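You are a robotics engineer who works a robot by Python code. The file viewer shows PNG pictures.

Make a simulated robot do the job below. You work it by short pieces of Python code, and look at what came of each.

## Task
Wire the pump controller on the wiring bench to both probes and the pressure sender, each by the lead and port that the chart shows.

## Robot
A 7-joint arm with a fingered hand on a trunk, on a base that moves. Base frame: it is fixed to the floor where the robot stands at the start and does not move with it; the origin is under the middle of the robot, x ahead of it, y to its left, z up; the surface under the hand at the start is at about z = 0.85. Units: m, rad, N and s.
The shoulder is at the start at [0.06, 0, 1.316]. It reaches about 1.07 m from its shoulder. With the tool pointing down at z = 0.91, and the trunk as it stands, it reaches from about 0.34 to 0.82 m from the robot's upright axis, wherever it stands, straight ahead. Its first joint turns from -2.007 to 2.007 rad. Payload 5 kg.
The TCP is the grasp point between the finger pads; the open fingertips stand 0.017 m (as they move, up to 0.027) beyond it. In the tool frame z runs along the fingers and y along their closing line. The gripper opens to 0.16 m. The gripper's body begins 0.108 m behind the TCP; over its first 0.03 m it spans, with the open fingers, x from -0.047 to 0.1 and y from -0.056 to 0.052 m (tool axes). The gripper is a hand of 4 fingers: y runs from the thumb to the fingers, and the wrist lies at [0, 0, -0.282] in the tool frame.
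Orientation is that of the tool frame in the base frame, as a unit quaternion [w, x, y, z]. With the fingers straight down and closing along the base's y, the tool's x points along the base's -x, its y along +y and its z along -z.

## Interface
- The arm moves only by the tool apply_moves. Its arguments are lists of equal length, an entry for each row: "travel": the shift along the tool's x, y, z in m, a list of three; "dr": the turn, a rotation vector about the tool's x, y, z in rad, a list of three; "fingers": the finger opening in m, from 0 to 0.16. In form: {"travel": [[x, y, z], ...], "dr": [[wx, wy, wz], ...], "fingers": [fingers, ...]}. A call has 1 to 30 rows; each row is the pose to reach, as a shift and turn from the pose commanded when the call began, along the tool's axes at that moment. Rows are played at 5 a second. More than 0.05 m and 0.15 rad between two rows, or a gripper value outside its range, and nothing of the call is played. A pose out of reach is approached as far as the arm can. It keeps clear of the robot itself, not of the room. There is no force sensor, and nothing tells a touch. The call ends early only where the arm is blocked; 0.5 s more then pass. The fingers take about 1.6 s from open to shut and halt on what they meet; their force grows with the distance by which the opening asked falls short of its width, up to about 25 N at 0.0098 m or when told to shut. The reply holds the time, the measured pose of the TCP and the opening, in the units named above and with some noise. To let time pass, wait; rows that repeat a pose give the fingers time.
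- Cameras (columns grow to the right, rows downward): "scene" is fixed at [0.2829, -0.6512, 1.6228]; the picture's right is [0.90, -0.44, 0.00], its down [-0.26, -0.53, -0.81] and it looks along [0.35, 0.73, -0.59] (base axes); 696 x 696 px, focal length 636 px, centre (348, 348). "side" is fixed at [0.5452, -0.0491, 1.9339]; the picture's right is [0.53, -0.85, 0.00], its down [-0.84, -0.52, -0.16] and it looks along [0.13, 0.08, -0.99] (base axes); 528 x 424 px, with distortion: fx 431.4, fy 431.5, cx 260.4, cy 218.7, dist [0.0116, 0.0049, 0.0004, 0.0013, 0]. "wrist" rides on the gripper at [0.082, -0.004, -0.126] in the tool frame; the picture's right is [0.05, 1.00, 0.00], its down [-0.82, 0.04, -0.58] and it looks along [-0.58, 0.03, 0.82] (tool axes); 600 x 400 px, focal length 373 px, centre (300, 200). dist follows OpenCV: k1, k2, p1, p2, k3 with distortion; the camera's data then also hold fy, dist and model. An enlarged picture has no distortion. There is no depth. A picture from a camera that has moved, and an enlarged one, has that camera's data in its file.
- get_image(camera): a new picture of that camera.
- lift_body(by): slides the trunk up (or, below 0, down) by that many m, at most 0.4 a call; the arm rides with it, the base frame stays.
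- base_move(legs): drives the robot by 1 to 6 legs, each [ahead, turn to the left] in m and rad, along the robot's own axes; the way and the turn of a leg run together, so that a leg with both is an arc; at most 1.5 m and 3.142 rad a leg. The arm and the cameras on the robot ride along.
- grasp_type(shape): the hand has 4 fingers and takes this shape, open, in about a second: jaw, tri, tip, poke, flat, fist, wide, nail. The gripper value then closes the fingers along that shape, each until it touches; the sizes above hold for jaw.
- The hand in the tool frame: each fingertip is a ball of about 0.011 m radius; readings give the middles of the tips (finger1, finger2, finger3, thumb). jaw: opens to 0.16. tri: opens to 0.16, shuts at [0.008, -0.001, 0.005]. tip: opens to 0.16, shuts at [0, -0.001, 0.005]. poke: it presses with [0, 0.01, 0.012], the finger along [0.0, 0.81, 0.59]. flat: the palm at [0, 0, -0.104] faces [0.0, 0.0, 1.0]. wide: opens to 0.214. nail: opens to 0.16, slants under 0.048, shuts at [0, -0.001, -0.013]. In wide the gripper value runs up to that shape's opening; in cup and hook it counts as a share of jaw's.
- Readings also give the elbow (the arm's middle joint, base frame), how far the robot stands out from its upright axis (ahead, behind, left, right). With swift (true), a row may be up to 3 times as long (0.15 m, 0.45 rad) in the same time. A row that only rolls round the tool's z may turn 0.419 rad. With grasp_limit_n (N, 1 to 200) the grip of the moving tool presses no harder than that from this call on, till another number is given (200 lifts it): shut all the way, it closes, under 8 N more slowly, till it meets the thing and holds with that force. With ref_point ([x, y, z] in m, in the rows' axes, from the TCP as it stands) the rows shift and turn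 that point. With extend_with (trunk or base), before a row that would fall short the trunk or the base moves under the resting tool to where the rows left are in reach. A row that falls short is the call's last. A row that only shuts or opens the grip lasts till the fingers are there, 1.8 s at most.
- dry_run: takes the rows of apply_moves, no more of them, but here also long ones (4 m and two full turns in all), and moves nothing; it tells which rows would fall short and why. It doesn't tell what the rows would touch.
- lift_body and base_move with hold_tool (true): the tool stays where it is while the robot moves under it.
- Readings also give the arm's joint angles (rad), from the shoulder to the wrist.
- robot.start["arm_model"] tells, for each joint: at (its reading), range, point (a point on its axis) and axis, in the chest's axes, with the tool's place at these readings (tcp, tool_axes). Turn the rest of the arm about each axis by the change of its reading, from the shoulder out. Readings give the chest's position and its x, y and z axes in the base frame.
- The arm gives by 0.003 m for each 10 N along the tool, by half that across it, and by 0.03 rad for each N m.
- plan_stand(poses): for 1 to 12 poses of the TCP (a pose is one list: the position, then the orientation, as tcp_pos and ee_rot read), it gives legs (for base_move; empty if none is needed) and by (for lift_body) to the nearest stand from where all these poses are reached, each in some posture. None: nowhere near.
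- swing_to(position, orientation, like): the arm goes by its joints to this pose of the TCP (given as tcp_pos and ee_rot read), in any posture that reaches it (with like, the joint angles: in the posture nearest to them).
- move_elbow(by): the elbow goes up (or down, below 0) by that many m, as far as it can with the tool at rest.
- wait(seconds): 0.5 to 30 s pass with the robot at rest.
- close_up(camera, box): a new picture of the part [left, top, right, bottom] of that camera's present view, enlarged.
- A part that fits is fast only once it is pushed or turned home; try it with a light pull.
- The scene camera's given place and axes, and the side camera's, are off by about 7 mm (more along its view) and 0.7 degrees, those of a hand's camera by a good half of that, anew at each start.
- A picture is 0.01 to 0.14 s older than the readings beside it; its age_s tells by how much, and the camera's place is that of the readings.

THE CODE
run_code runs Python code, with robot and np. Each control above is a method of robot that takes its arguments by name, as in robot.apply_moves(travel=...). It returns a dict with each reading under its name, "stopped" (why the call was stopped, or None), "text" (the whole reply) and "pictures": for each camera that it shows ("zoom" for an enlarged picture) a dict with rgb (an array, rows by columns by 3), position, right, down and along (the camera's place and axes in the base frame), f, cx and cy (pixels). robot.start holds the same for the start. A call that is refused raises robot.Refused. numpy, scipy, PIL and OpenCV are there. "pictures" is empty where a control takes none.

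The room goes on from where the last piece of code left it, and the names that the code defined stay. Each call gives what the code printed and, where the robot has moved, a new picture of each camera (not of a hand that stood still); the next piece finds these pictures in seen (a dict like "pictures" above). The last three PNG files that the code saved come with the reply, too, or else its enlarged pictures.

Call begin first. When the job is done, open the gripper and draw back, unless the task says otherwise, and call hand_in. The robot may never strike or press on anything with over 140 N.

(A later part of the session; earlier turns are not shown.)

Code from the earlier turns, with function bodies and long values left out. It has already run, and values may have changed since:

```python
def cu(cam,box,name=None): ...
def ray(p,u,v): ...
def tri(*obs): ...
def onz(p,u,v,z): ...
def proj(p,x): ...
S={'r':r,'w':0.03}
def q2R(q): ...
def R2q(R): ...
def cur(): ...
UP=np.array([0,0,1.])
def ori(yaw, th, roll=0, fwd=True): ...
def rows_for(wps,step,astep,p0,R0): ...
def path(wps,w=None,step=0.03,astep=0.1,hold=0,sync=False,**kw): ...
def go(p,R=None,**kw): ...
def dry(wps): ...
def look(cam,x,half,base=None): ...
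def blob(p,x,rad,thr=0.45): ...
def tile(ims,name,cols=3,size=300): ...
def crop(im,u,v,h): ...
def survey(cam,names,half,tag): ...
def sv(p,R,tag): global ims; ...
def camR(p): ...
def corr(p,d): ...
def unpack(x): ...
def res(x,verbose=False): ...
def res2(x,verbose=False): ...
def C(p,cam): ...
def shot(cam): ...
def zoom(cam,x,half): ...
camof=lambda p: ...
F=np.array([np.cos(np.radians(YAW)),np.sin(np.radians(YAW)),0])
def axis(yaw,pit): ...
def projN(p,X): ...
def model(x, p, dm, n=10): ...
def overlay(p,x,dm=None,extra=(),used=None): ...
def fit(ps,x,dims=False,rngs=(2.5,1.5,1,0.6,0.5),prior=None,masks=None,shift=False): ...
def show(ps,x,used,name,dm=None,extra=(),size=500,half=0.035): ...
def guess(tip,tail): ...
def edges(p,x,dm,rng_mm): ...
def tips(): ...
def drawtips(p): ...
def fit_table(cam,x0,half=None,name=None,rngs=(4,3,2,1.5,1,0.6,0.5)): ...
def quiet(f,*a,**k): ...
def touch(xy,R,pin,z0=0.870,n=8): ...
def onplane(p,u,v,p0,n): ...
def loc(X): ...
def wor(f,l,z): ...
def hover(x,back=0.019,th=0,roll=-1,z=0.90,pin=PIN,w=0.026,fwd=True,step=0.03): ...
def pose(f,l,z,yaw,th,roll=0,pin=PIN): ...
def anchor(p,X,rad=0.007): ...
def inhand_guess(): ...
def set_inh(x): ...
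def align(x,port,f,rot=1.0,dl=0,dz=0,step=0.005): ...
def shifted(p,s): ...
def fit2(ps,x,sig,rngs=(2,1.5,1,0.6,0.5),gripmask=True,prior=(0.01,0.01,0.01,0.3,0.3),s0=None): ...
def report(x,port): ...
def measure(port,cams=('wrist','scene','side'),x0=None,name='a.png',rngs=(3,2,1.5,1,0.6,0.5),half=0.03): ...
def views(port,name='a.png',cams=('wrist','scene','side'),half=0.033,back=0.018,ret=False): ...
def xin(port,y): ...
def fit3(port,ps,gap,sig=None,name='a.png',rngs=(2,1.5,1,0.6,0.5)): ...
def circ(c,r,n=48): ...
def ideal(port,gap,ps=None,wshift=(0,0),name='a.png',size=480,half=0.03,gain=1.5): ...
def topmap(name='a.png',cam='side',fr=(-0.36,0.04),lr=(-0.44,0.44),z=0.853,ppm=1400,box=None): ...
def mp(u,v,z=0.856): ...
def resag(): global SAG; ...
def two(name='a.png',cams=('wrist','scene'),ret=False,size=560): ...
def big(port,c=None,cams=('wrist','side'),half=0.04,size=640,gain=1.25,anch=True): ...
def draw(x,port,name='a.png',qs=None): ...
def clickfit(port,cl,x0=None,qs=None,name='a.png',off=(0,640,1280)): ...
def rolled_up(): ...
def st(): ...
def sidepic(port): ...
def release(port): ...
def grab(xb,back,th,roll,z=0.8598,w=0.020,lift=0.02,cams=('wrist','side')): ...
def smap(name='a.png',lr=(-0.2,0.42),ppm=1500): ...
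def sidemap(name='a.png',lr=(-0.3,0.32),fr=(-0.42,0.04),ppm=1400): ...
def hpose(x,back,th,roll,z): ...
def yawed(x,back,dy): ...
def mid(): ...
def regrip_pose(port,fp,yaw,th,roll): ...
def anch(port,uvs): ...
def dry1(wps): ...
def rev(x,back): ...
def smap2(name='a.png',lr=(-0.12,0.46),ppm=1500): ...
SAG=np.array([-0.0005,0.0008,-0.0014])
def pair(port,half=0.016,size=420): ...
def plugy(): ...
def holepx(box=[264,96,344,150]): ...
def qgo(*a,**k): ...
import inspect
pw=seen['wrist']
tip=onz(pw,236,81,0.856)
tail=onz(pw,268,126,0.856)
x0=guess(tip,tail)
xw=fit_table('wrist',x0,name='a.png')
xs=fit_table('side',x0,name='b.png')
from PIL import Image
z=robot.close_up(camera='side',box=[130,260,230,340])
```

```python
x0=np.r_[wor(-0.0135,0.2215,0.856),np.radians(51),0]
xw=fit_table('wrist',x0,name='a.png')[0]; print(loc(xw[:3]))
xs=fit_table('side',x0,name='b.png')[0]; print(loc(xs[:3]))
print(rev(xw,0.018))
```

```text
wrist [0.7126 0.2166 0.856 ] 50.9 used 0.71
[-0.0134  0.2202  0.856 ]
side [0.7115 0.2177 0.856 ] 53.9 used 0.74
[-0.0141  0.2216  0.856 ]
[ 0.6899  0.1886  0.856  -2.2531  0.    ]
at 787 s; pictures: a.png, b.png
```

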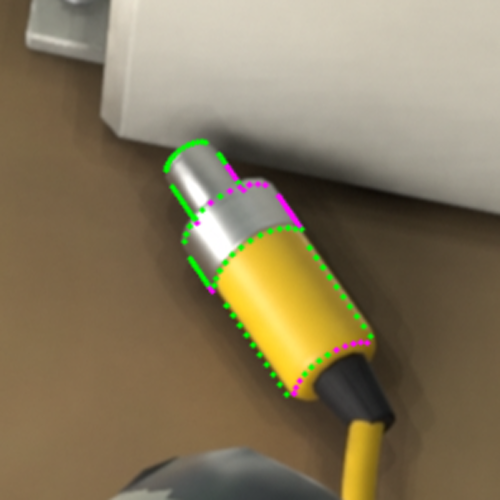

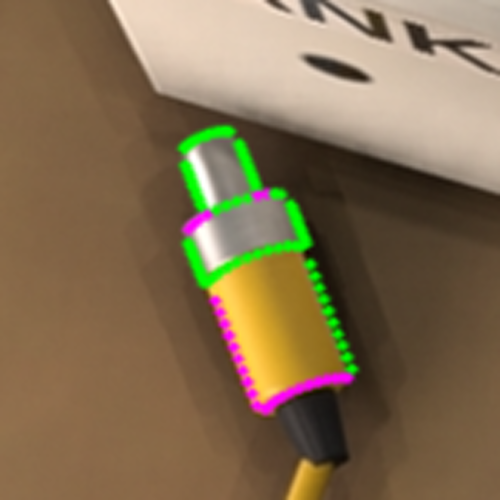

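```python
xp=(xw+xs)/2
c=xp[:3]-0.019*axis(xp[3],0); cf,cl,_=loc(c); print(cf,cl)
W1=[pose(-0.2,0.2,0.98,15,0,0),pose(-0.2,0.2,0.98,115,0,0),pose(-0.2,0.2,0.98,220,0,-1)]
path(W1,w=0.004); print(S['r']['stopped'])
path([pose(cf-0.06,cl,0.90,224,-27,3),pose(cf-0.025,cl,0.89,224,-27,3)],w=0.004); print(S['r']['stopped'])
two('a.png',('wrist','scene'))
```

```text
-0.028846126998492753 0.2093137118314
at [0.5362 0.1499 0.9847] err mm [-1.1  1.1 -1.2] deg [0.05 0.26 0.13] w 0.0034 j [0.098, 0.71, 0.494, 1.963, -0.778, 0.71, -1.662]
None
at [0.6722 0.1972 0.8941] err mm [-2.6  3.2 -1.4] deg [-0.21  0.3  -0.2 ] w 0.0034 j [0.227, 1.059, 0.52, 1.745, -0.826, 0.141, -1.611]
None
at 799 s; pictures: scene, wrist, side, a.png
```

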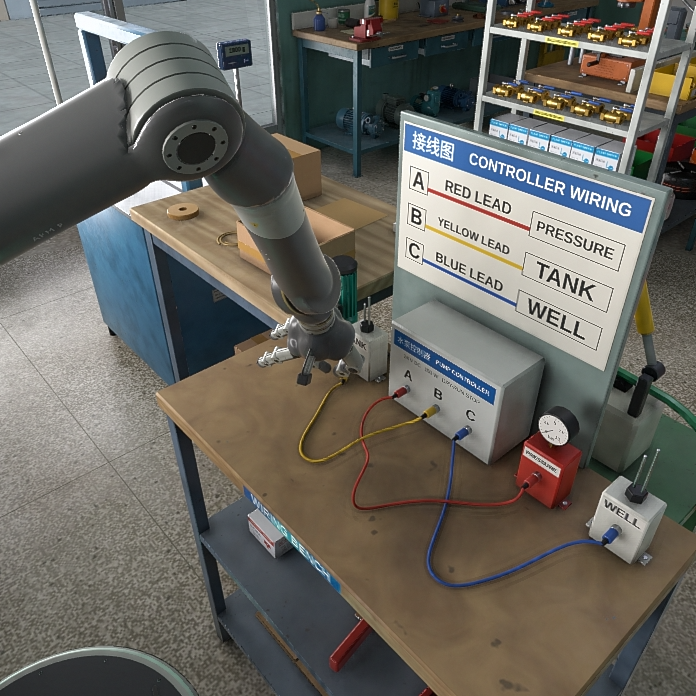

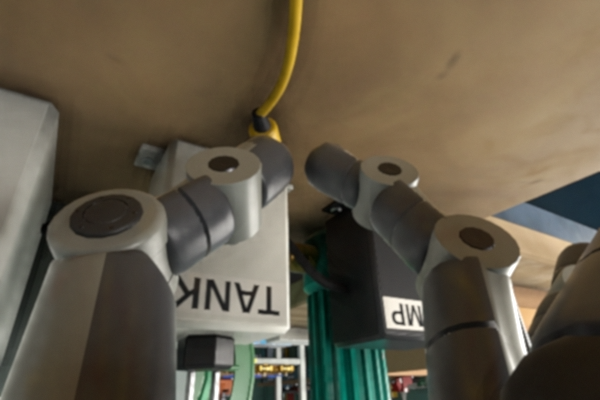

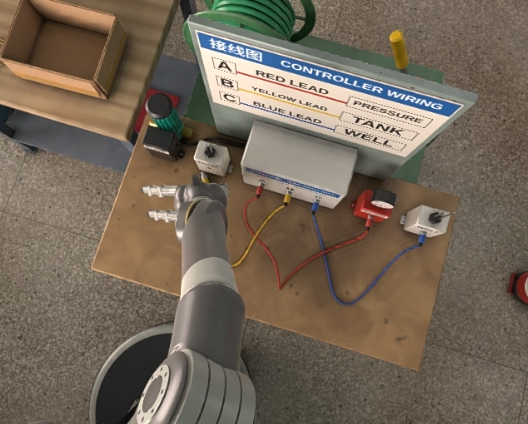

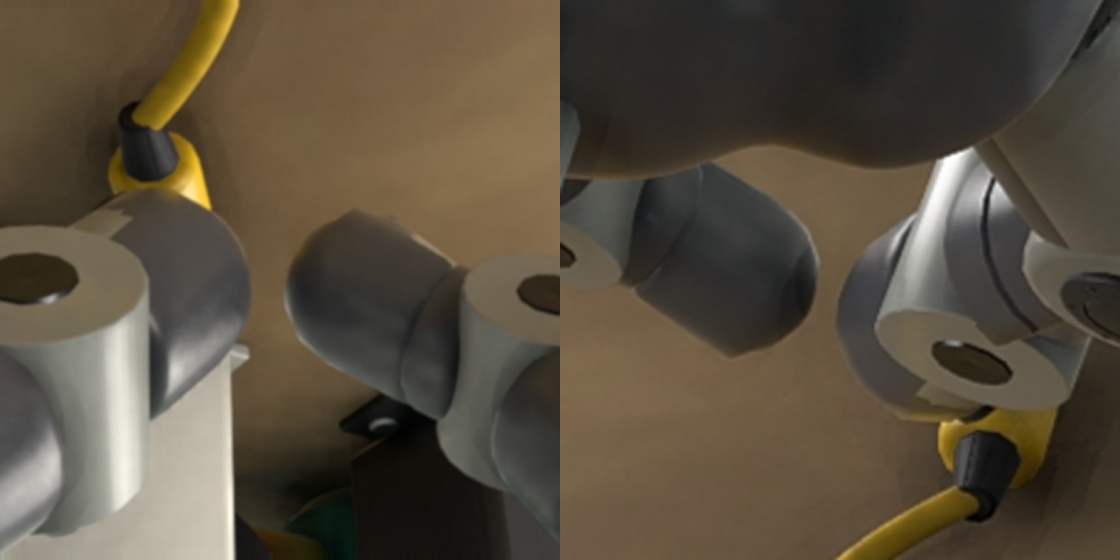

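```python
path([pose(cf-0.008,cl,0.882,224,-27,3),pose(cf,cl,0.876,224,-27,3)],w=0.004,step=0.01); print(S['r']['stopped'],loc(mid()))
two('a.png',('wrist','scene'))
```

```text
at [0.6965 0.2034 0.8793] err mm [-2.4  2.9 -2.2] deg [-0.16  0.2  -0.21] w 0.0034 j [0.225, 1.134, 0.546, 1.644, -0.843, 0.197, -1.655]
None [-0.0291  0.2117  0.8745]
at 800 s; pictures: scene, wrist, side, a.png
```

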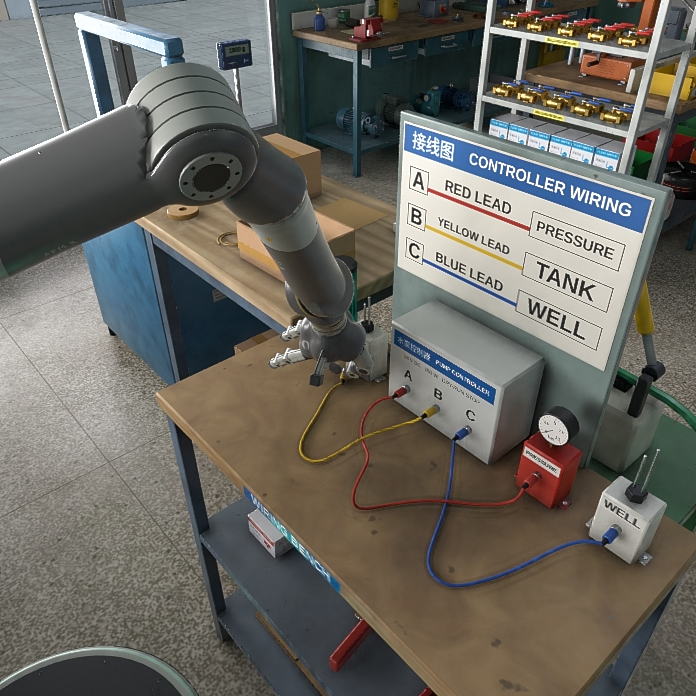

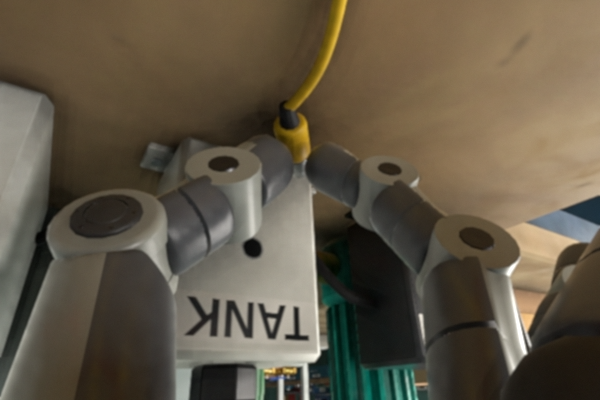

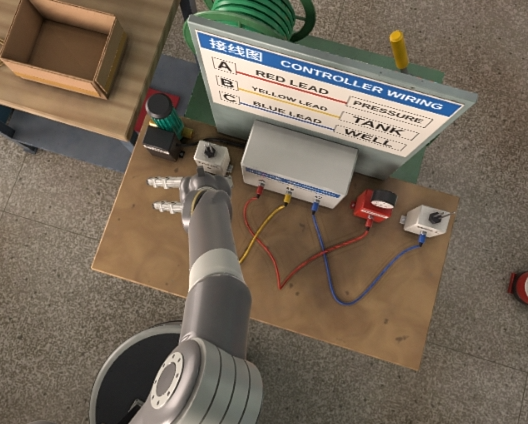

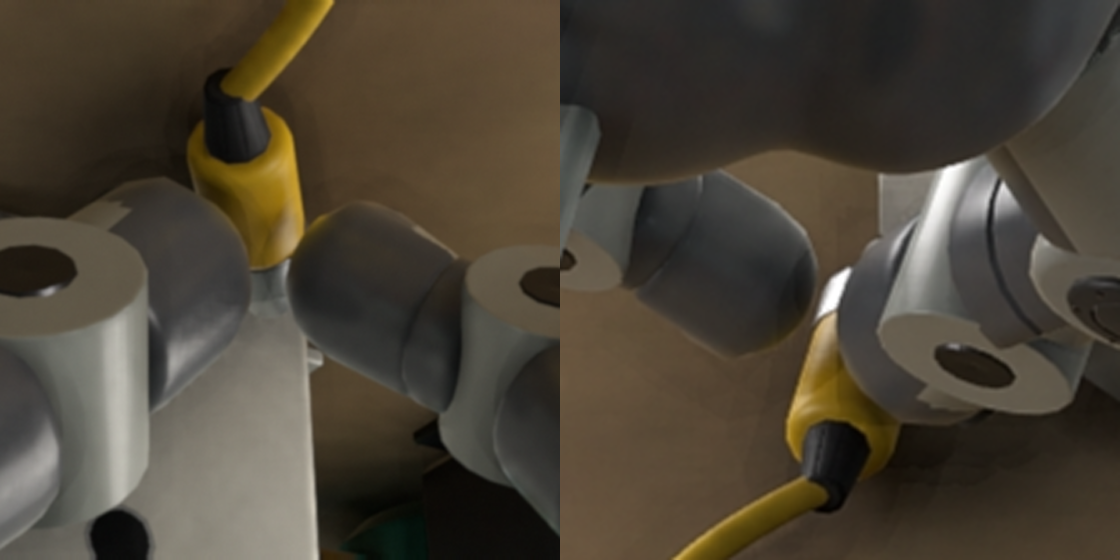

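```python
path([pose(cf+0.001,cl-0.0018,0.868,224,-27,3)],w=0.004,step=0.003,hold=1); print(S['r']['stopped'],loc(mid()))
a=two('a.png',('wrist','scene'),ret=True)
path([pose(-0.07,0.2,0.868,226,-25,3)],w=0.004,step=0.006); print(S['r']['stopped'],loc(mid()))
two('b.png',('wrist','scene'))
```

```text
at [0.6994 0.2002 0.8723] err mm [-0.9  1.2 -1.2] deg [-0.03  0.1  -0.06] w 0.0038 j [0.227, 1.152, 0.543, 1.63, -0.846, 0.192, -1.66]
None [-0.0276  0.2082  0.868 ]
at [0.6601 0.1823 0.8725] err mm [-1.6  1.5 -1. ] deg [ 0.    0.04 -0.13] w 0.0044 j [0.25, 1.096, 0.518, 1.747, -0.859, 0.154, -1.651]
None [-0.0703  0.2011  0.8681]
at 803 s; pictures: scene, wrist, side, b.png
```

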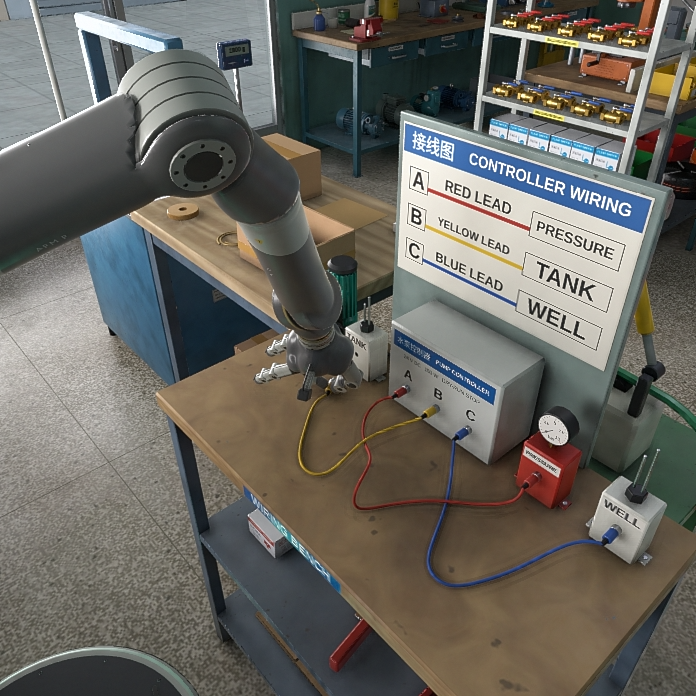

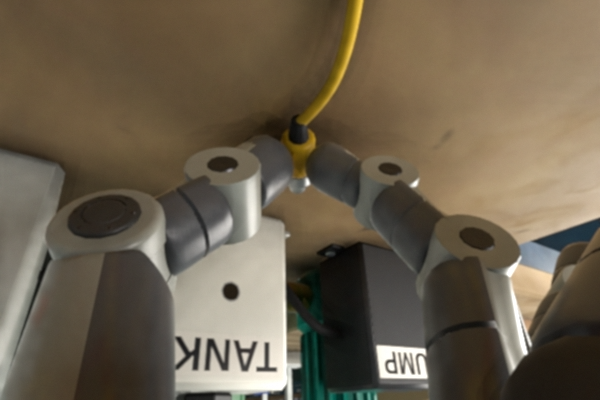

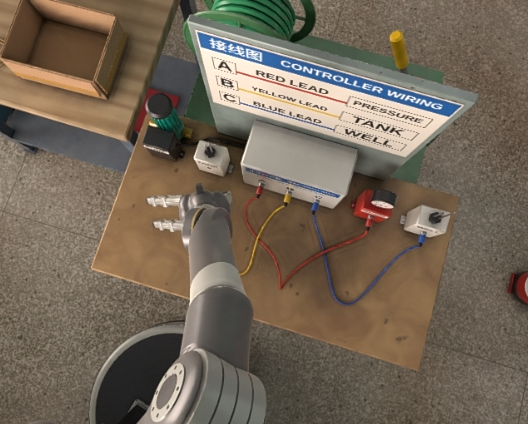

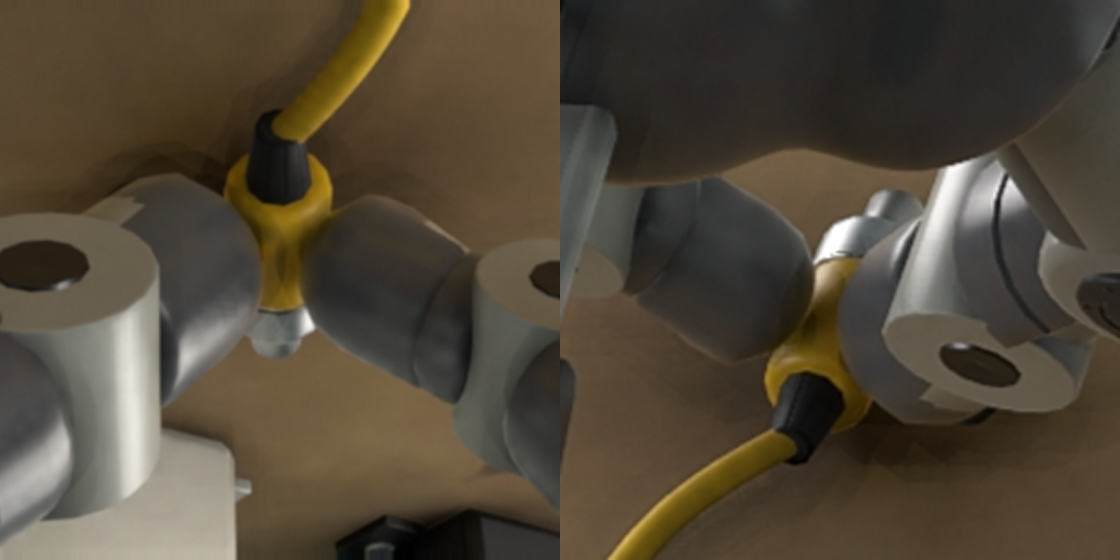

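```python
W=[pose(-0.14,0.205,0.8675,236,-22,2),pose(-0.2,0.23,0.8675,255,-20,2)]
path(W,w=0.004,step=0.01,astep=0.05); print(S['r']['stopped'],loc(mid()))
two('b.png',('wrist','scene'))
sidemap('a.png',lr=(-0.1,0.44))
```

```text
at [0.5272 0.1766 0.8713] err mm [-1.8  0.9 -1.9] deg [-0.01  0.29  0.21] w 0.0039 j [0.4, 1.065, 0.653, 2.0, -1.061, 0.293, -2.037]
None [-0.2006  0.2306  0.8664]
at 806 s; pictures: scene, wrist, side, b.png, a.png
```

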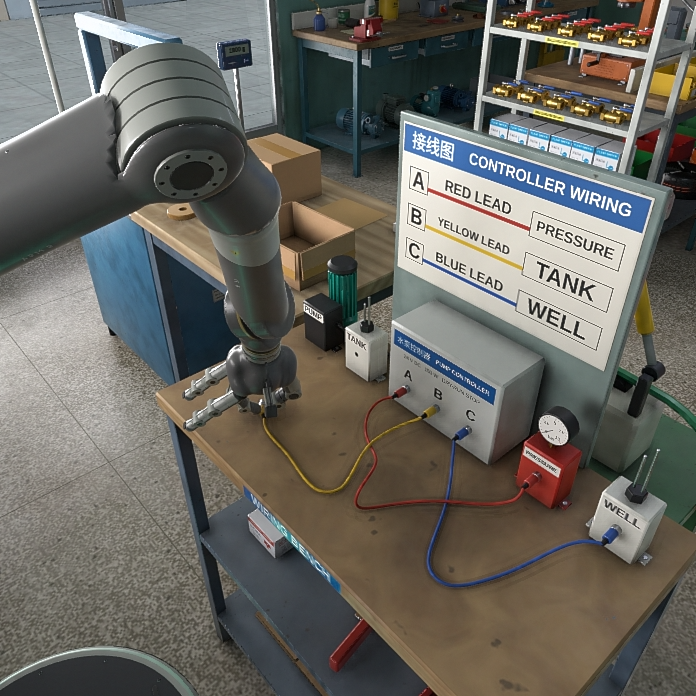

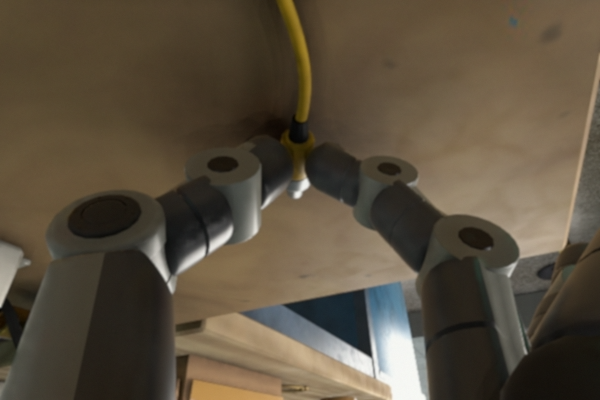

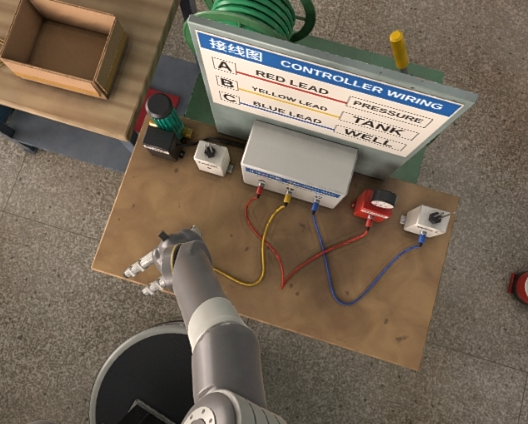

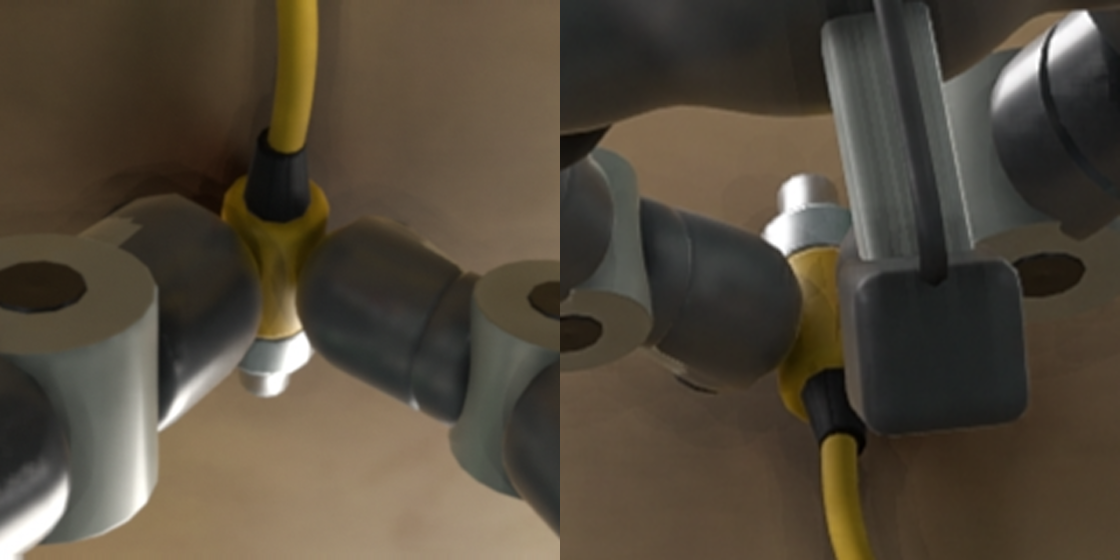

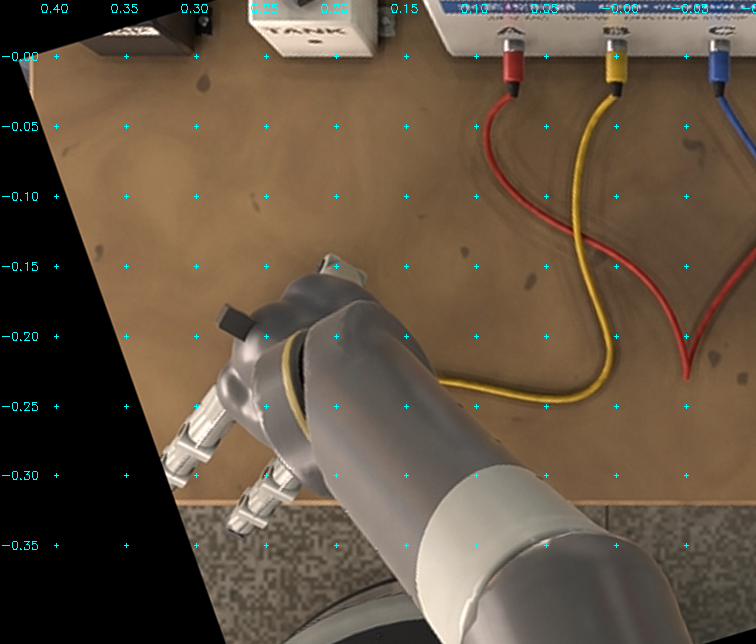

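```python
W=[pose(-0.245,0.245,0.8678,270,-20,2),pose(-0.278,0.25,0.8678,281,-20,2)]
path(W,w=0.004,step=0.01,astep=0.05); print(S['r']['stopped'],loc(mid()))
two('b.png',('wrist','scene'))
path([pose(-0.278,0.25,0.876,281,-20,2)],w=0.004,step=0.001,hold=3)
two('c.png',('wrist','scene'))
```

```text
at [0.4495 0.1759 0.8737] err mm [0.3 1.5 0.2] deg [ 0.01 -0.02  0.23] w 0.004 j [0.506, 1.11, 0.761, 2.108, -1.157, 0.452, -2.473]
None [-0.2765  0.2509  0.8688]
at [0.447  0.1758 0.8797] err mm [-2.2  1.4 -2. ] deg [-0.03  0.18  0.01] w 0.0036 j [0.513, 1.1, 0.773, 2.117, -1.148, 0.464, -2.478]
at 811 s; pictures: scene, wrist, side, b.png, c.png
```

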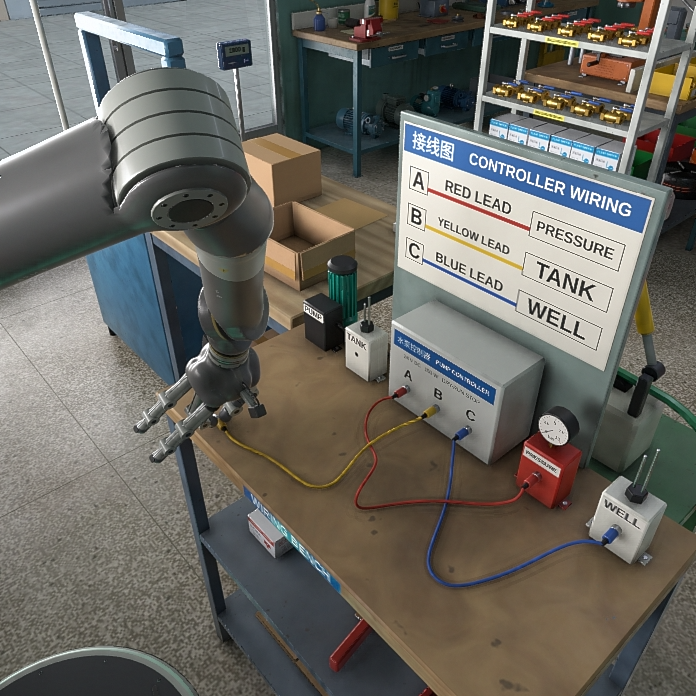

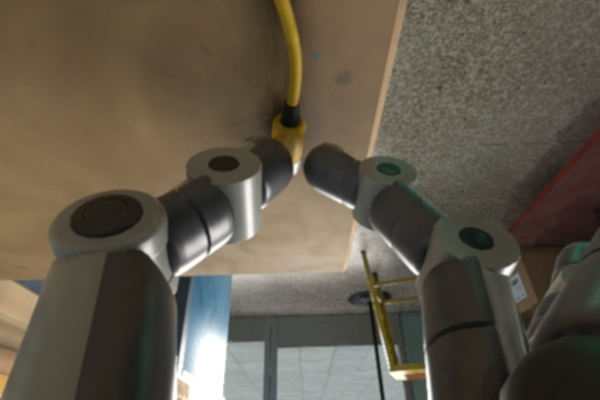

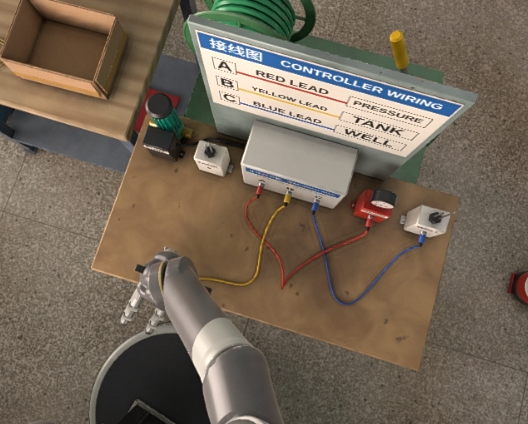

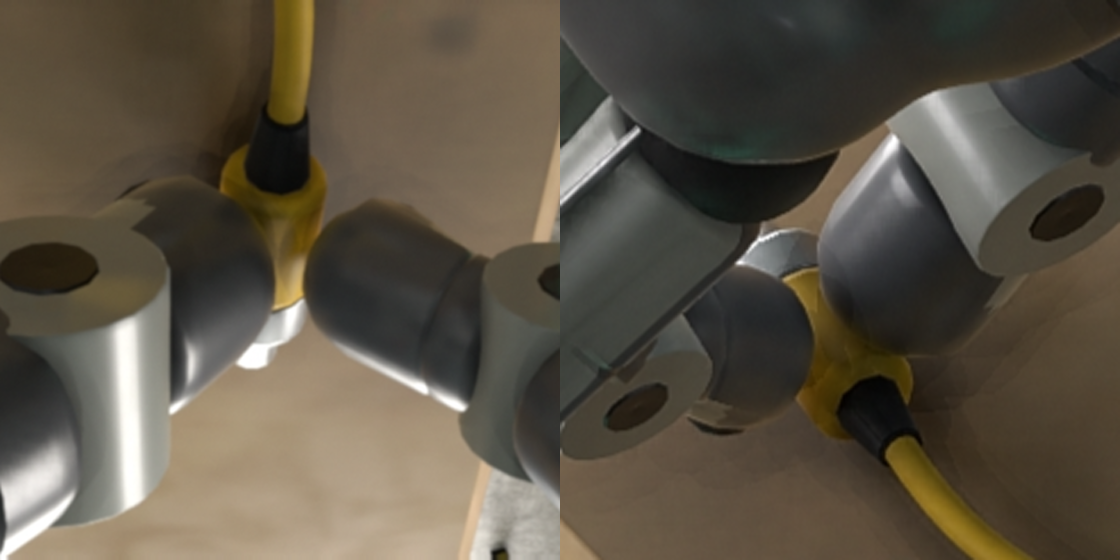

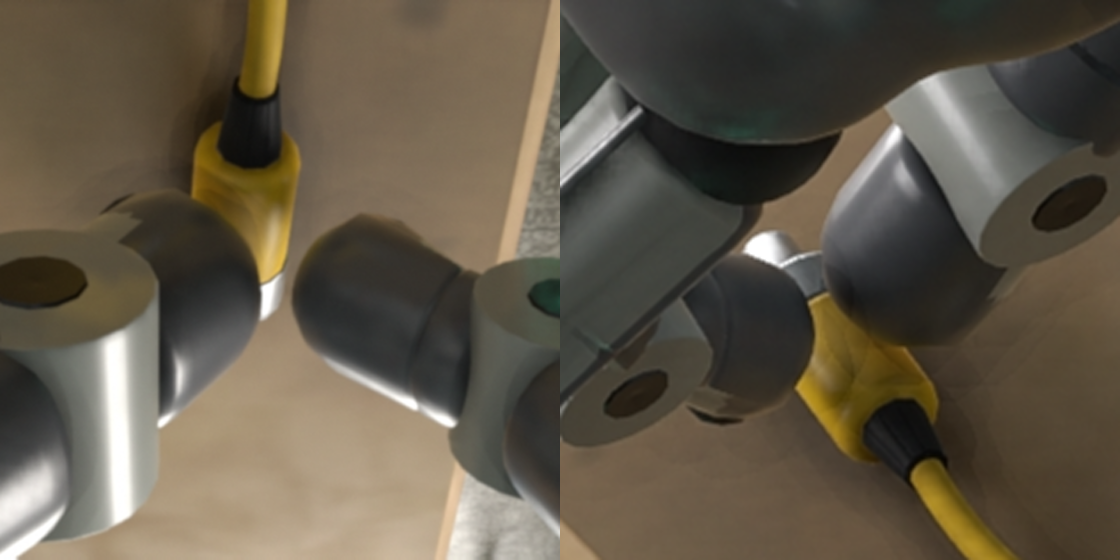

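```python
path([pose(-0.278,0.25,0.93,281,-15,0)],w=0.004,step=0.015)
W=[pose(-0.278,0.25,0.94,190,0,0),pose(-0.278,0.25,0.94,100,0,0),pose(-0.275,0.23,0.895,98,15,1)]
path(W,w=0.026); print(S['r']['stopped'],loc(mid()))
x0=np.r_[wor(-0.272,0.266,0.856),np.radians(95),0]
xw=fit_table('wrist',x0,name='a.png')[0]; print(loc(xw[:3]))
```

```text
at [0.4466 0.1761 0.9355] err mm [-2.4  1.3 -0.2] deg [ 0.16  0.21 -0.01] w 0.0034 j [0.497, 0.922, 0.831, 2.201, -1.127, 0.506, -2.403]
at [0.4566 0.1562 0.8988] err mm [-2.3 -0.4 -2. ] deg [-0.19  0.32  0.17] w 0.025 j [0.152, 0.822, 0.384, 2.175, -0.152, 0.206, 0.019]
None [-0.2771  0.2295  0.8937]
wrist [0.4479 0.1973 0.856 ] 98.7 used 0.81
[-0.2741  0.27    0.856 ]
at 821 s; pictures: scene, wrist, side, a.png
```

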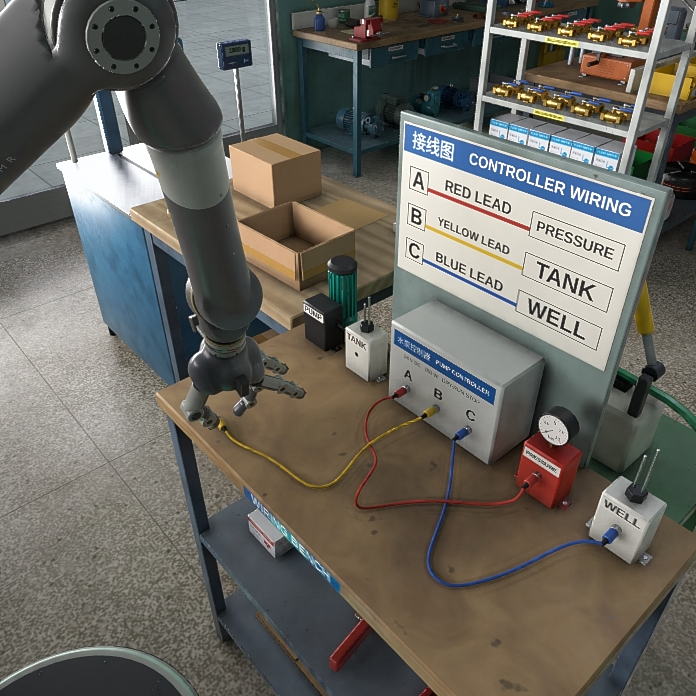

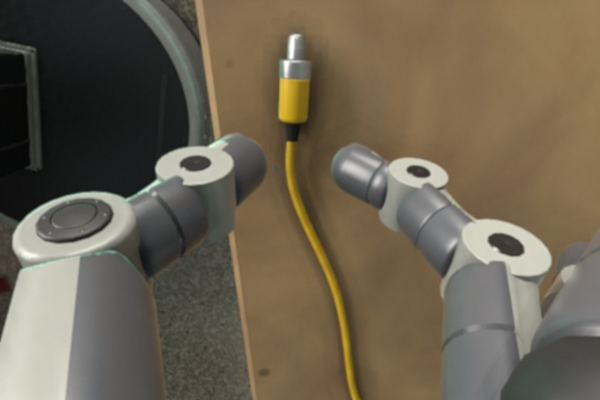

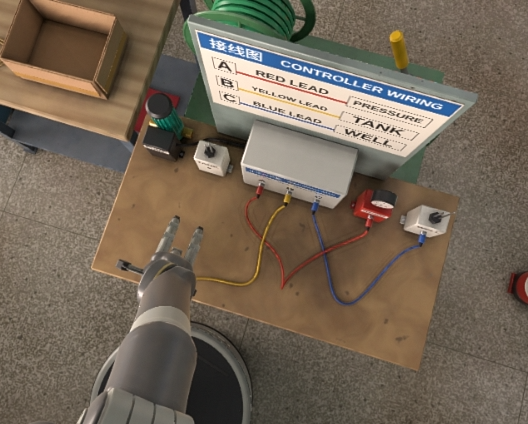

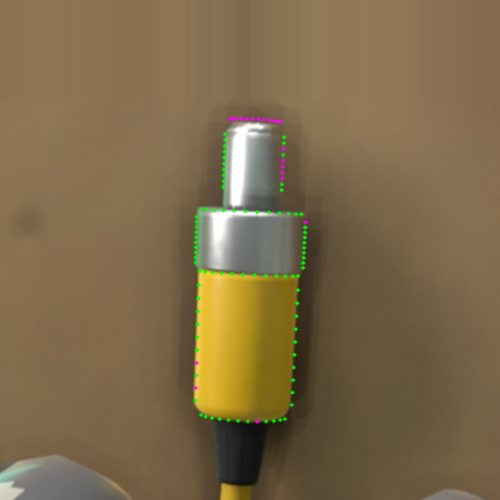

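```python
p=shot('wrist')
im=p['rgb'].astype(float)
for v in (5,40,80,120,260,320,390):
    row=im[v]; u0=int(196+ (253-196)*v/398)
    print(v,[ (u,int(row[u,0]),int(row[u,0]-row[u,2])) for u in range(u0-4,u0+11)])
    seg=row[u0-8:u0+12,0]-row[u0-8:u0+12,2]
    k=np.argmax(np.diff(seg))+0.5+u0-8
    print('   outer',k,loc(onz(p,k,v,0.849)),loc(onz(p,k,v,0.846)))
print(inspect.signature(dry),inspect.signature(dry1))
print(dry([pose(-0.312,0.25,0.862,103,15,3),pose(-0.312,0.25,0.856,103,40,13),pose(-0.312,0.25,0.856,103,62,13),pose(-0.29,0.25,0.9,90,62,16),pose(-0.24,0.22,0.92,40,62,20),pose(-0.1,0.206,0.92,15,62,22)]))
```

```text
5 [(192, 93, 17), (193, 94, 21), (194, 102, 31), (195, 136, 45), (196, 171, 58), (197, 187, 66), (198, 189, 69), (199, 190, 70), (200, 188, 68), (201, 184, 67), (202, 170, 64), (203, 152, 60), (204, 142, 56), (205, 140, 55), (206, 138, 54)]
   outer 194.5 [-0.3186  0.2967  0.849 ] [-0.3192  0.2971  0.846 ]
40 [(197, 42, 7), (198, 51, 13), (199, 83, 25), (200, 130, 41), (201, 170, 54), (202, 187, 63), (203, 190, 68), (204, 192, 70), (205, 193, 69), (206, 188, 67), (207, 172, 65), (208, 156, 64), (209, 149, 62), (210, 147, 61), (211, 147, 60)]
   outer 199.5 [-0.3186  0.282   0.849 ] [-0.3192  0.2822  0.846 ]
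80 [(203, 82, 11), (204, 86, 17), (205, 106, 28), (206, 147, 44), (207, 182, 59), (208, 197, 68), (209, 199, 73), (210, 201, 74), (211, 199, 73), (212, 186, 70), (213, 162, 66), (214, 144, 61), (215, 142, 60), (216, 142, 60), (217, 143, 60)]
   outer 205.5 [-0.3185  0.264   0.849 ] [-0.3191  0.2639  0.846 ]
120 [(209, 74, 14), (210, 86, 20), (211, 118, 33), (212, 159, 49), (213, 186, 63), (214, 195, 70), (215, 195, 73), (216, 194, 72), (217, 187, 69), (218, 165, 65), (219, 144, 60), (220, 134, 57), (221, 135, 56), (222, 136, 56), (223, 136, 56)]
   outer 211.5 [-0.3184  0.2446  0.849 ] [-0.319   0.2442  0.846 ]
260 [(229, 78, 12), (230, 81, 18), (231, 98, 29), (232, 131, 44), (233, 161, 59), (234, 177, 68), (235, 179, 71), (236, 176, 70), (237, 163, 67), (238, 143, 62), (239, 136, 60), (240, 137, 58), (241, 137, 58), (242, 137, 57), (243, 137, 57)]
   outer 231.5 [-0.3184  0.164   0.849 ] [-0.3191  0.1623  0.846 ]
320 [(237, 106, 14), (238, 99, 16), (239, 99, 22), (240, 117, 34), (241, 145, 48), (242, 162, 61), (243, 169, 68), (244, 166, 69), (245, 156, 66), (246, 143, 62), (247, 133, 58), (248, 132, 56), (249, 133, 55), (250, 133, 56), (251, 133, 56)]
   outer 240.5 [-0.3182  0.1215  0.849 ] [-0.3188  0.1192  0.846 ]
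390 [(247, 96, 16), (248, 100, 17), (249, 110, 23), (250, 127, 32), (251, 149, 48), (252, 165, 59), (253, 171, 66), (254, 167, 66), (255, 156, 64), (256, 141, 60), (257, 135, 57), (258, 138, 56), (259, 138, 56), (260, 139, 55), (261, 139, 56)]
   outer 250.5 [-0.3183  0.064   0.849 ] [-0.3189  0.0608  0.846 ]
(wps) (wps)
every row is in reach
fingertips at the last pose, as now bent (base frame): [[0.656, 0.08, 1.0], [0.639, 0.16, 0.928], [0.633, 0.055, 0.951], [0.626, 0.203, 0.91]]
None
at 821 s; pictures: scene, wrist, side
```

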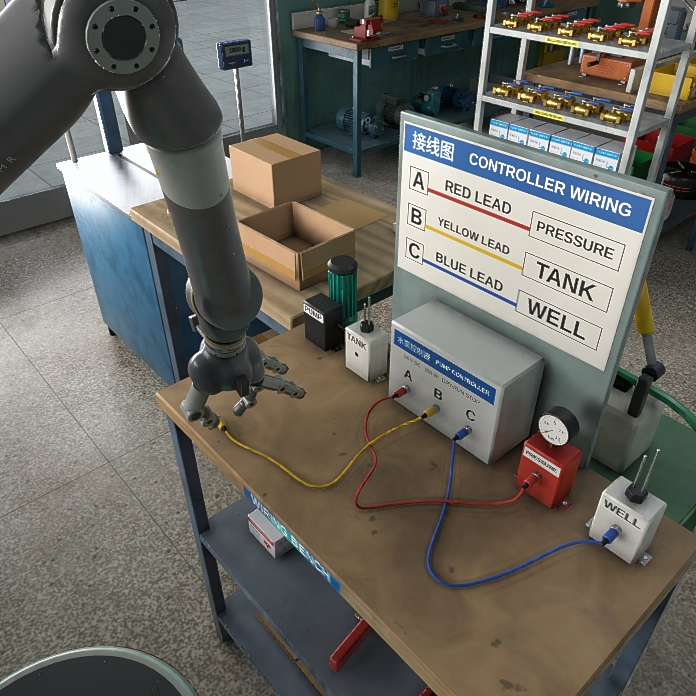

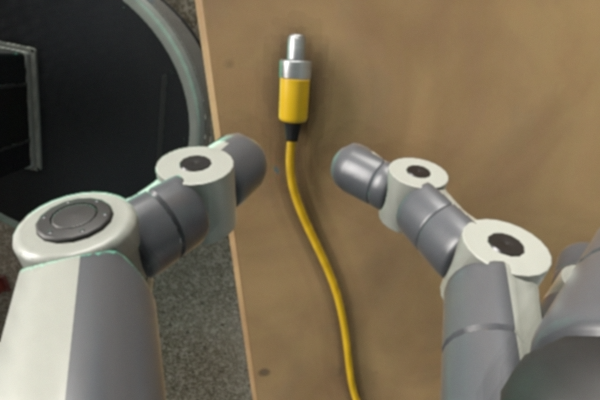

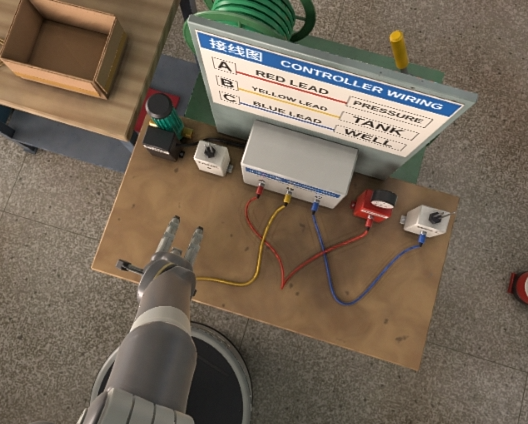

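```python
xb=yawed(xw,0.021,0)
path([hpose(xb,0.021,15,2,0.88)],w=0.022,step=0.015); print(loc(mid()))
resag()
x1=fit_table('wrist',xw,name='b.png')[0]; print(loc(x1[:3]),SAG)
path([hpose(x1,0.021,15,2,0.8612)],w=0.022,step=0.005,hold=1); print(loc(mid()),loc(x1[:3]-0.021*axis(x1[3],0)))
two('a.png',('wrist','scene'))
```

```text
at [0.4495 0.1753 0.8845] err mm [-3.   0.6 -1.3] deg [0.09 0.12 0.02] w 0.022 j [0.096, 0.857, 0.368, 2.183, -0.127, 0.119, 0.058]
[-0.2791  0.2503  0.8791]
sag [-2.4 -1.2 -2.1]
wrist [0.448  0.1952 0.856 ] 98.1 used 0.94
[-0.2744  0.268   0.856 ] [-0.0024 -0.0012 -0.0014]
at [0.4516 0.1777 0.8707] err mm [-2.8  3.1  3.7] deg [0.06 0.52 0.01] w 0.0224 j [0.086, 0.897, 0.354, 2.161, -0.124, 0.105, 0.063]
[-0.2759  0.2515  0.8664] [-0.2769  0.2472  0.856 ]
at 823 s; pictures: scene, wrist, side, b.png, a.png
```

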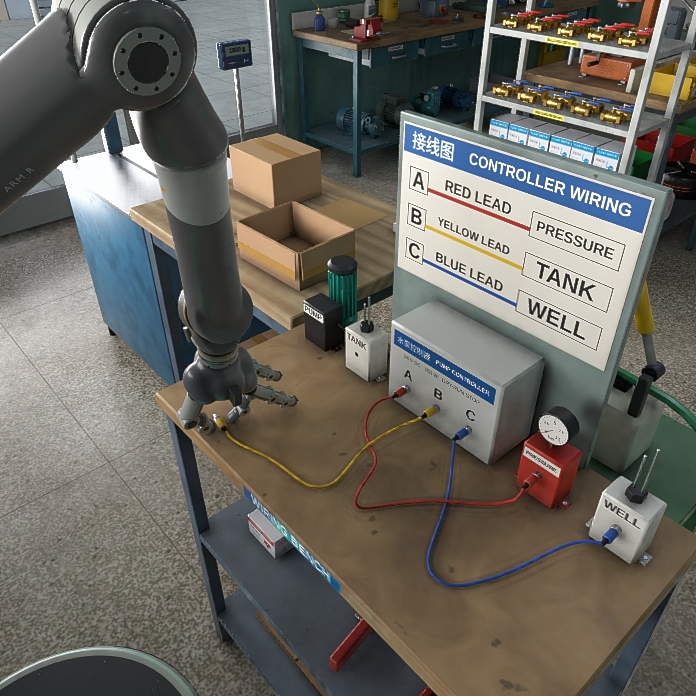

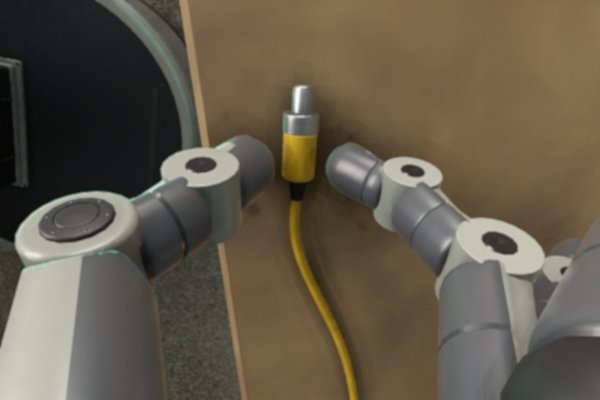

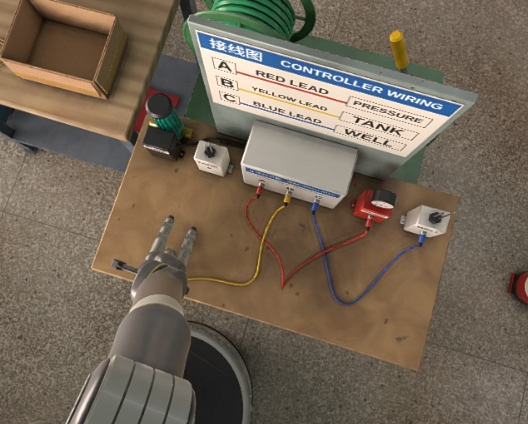

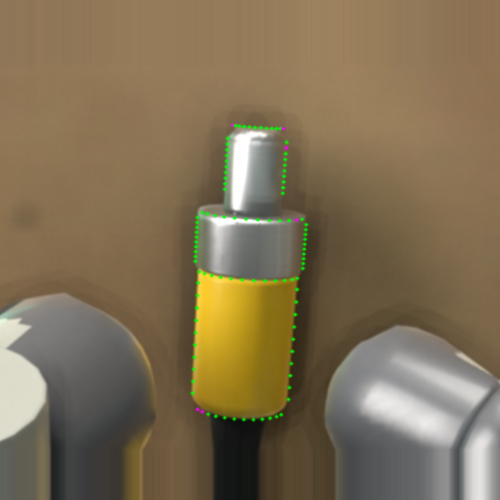

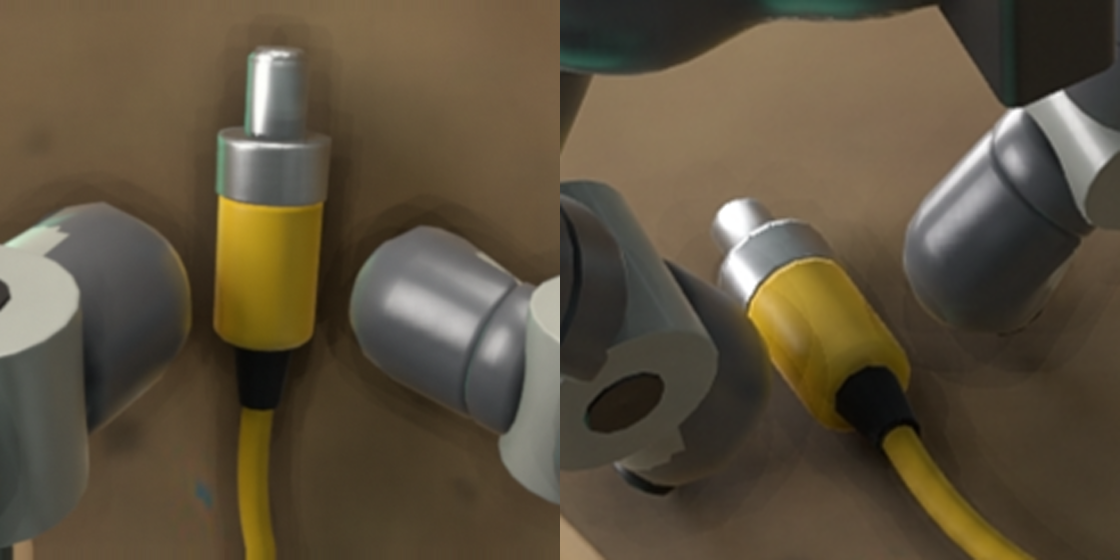

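```python
path([hpose(x1,0.021,15,2,0.89)],w=0.022,step=0.01)
xb=yawed(x1,0.021,-1)
path([hpose(xb,0.021,40,10,0.90),hpose(xb,0.021,62,14.5,0.895),hpose(xb,0.021,62,14.5,0.885)],w=0.022,step=0.015); print(loc(mid()),S['r']['stopped'])
resag()
x2=fit_table('wrist',x1,name='b.png')[0]; print(loc(x2[:3]),SAG)
print([loc(t) for t in tips()])
```

```text
at [0.4522 0.176  0.895 ] err mm [-2.2  1.4 -0.8] deg [0.17 0.1  0.12] w 0.0215 j [0.101, 0.831, 0.377, 2.189, -0.122, 0.141, 0.058]
at [0.4527 0.1739 0.8889] err mm [-1.6  2.1  0.2] deg [ 0.06  0.2  -0.04] w 0.0215 j [1.134, 1.665, 0.888, 1.993, -0.511, 0.562, -0.75]
[-0.2753  0.2505  0.8862] None
sag [-0.6  0.3 -1.5]
wrist [0.4495 0.1963 0.856 ] 97.8 used 0.66
[-0.2728  0.2686  0.856 ] [-0.0006  0.0003 -0.0014]
[array([-0.1636,  0.2312,  0.9517]), array([-0.2532,  0.2484,  0.8915]), array([-0.1562,  0.2047,  0.8989]), array([-0.2975,  0.2526,  0.8809])]
at 826 s; pictures: scene, wrist, side, b.png
```

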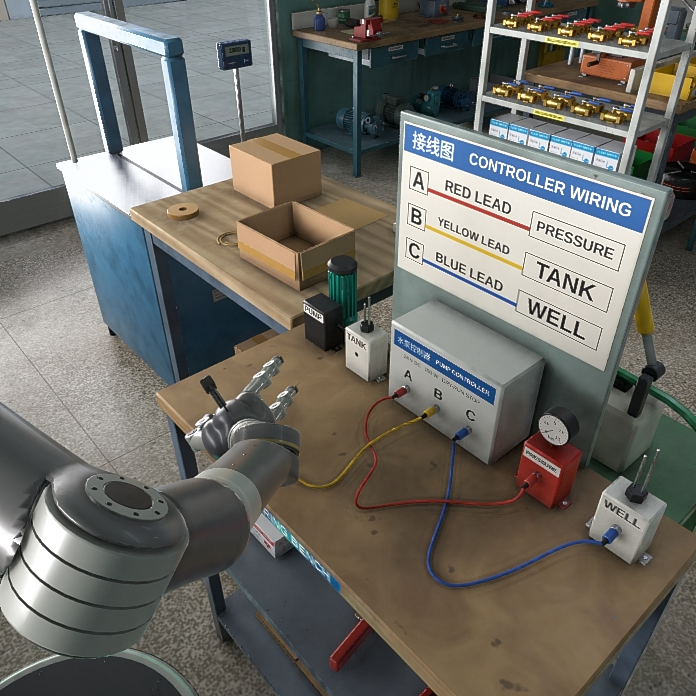

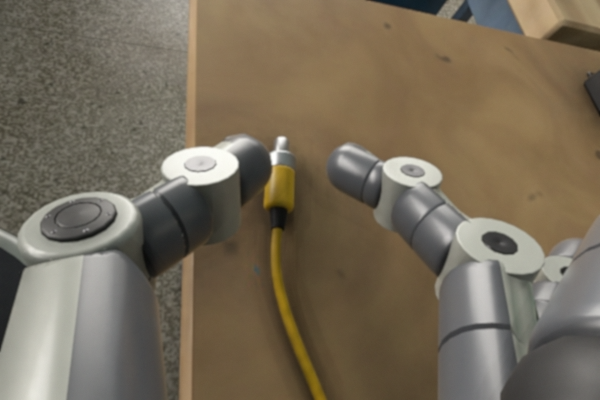

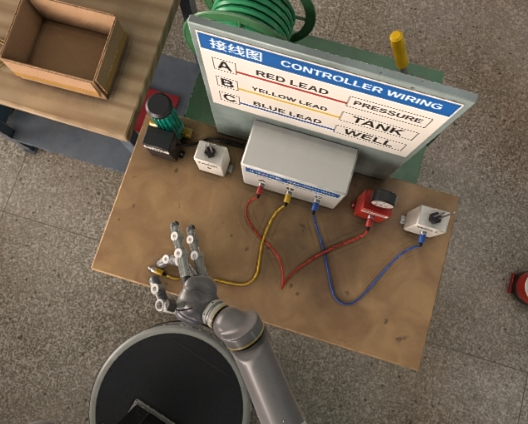

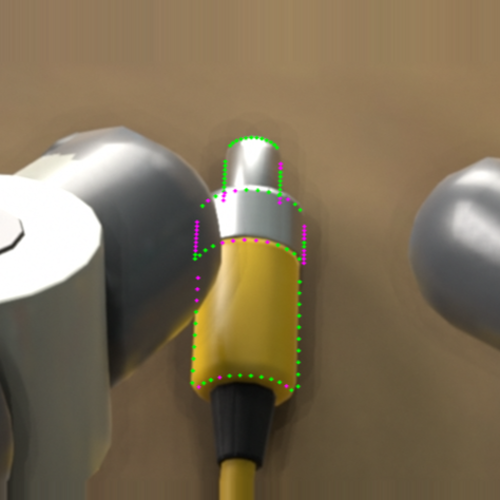

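```python
def vp(c,yaw,h,th=62,roll=14.5):
    a=np.radians(yaw); left=np.array([-np.sin(a),np.cos(a),0]); r=np.radians(roll-1.2)
    q=np.array([c[0],c[1],0.856])+h*(UP*np.cos(r)+left*np.sin(r))
    f,l,z=loc(q); return pose(f,l,z,yaw,th,roll)
c2=x2[:3]-0.0205*axis(x2[3],0); print(loc(c2))
path([vp(c2,99,0.025)],w=0.008,step=0.005,hold=2)
path([vp(c2,99,0.014)],w=0.008,step=0.004); print(loc(mid()),[loc(t) for t in tips()], S['r']['elbow'] if 'elbow' in S['r'] else '')
two('a.png',('wrist','side'))
```

```text
[-0.2753  0.2483  0.856 ]
at [0.4465 0.1721 0.8828] err mm [-1.7  1.2 -1.2] deg [-0.09  0.17 -0.01] w 0.0065 j [1.134, 1.67, 0.89, 1.983, -0.546, 0.602, -0.757]
at [0.4491 0.1733 0.8729] err mm [-1.6  2.  -0.4] deg [ 0.01  0.29 -0.02] w 0.0064 j [1.124, 1.693, 0.883, 1.955, -0.552, 0.609, -0.771]
[-0.2786  0.2519  0.8702] [array([-0.1678,  0.2343,  0.9356]), array([-0.2625,  0.2509,  0.8741]), array([-0.158 ,  0.2062,  0.8841]), array([-0.2948,  0.253 ,  0.8663])] [0.2544, -0.3294, 1.2219]
at 828 s; pictures: scene, wrist, side, a.png
```

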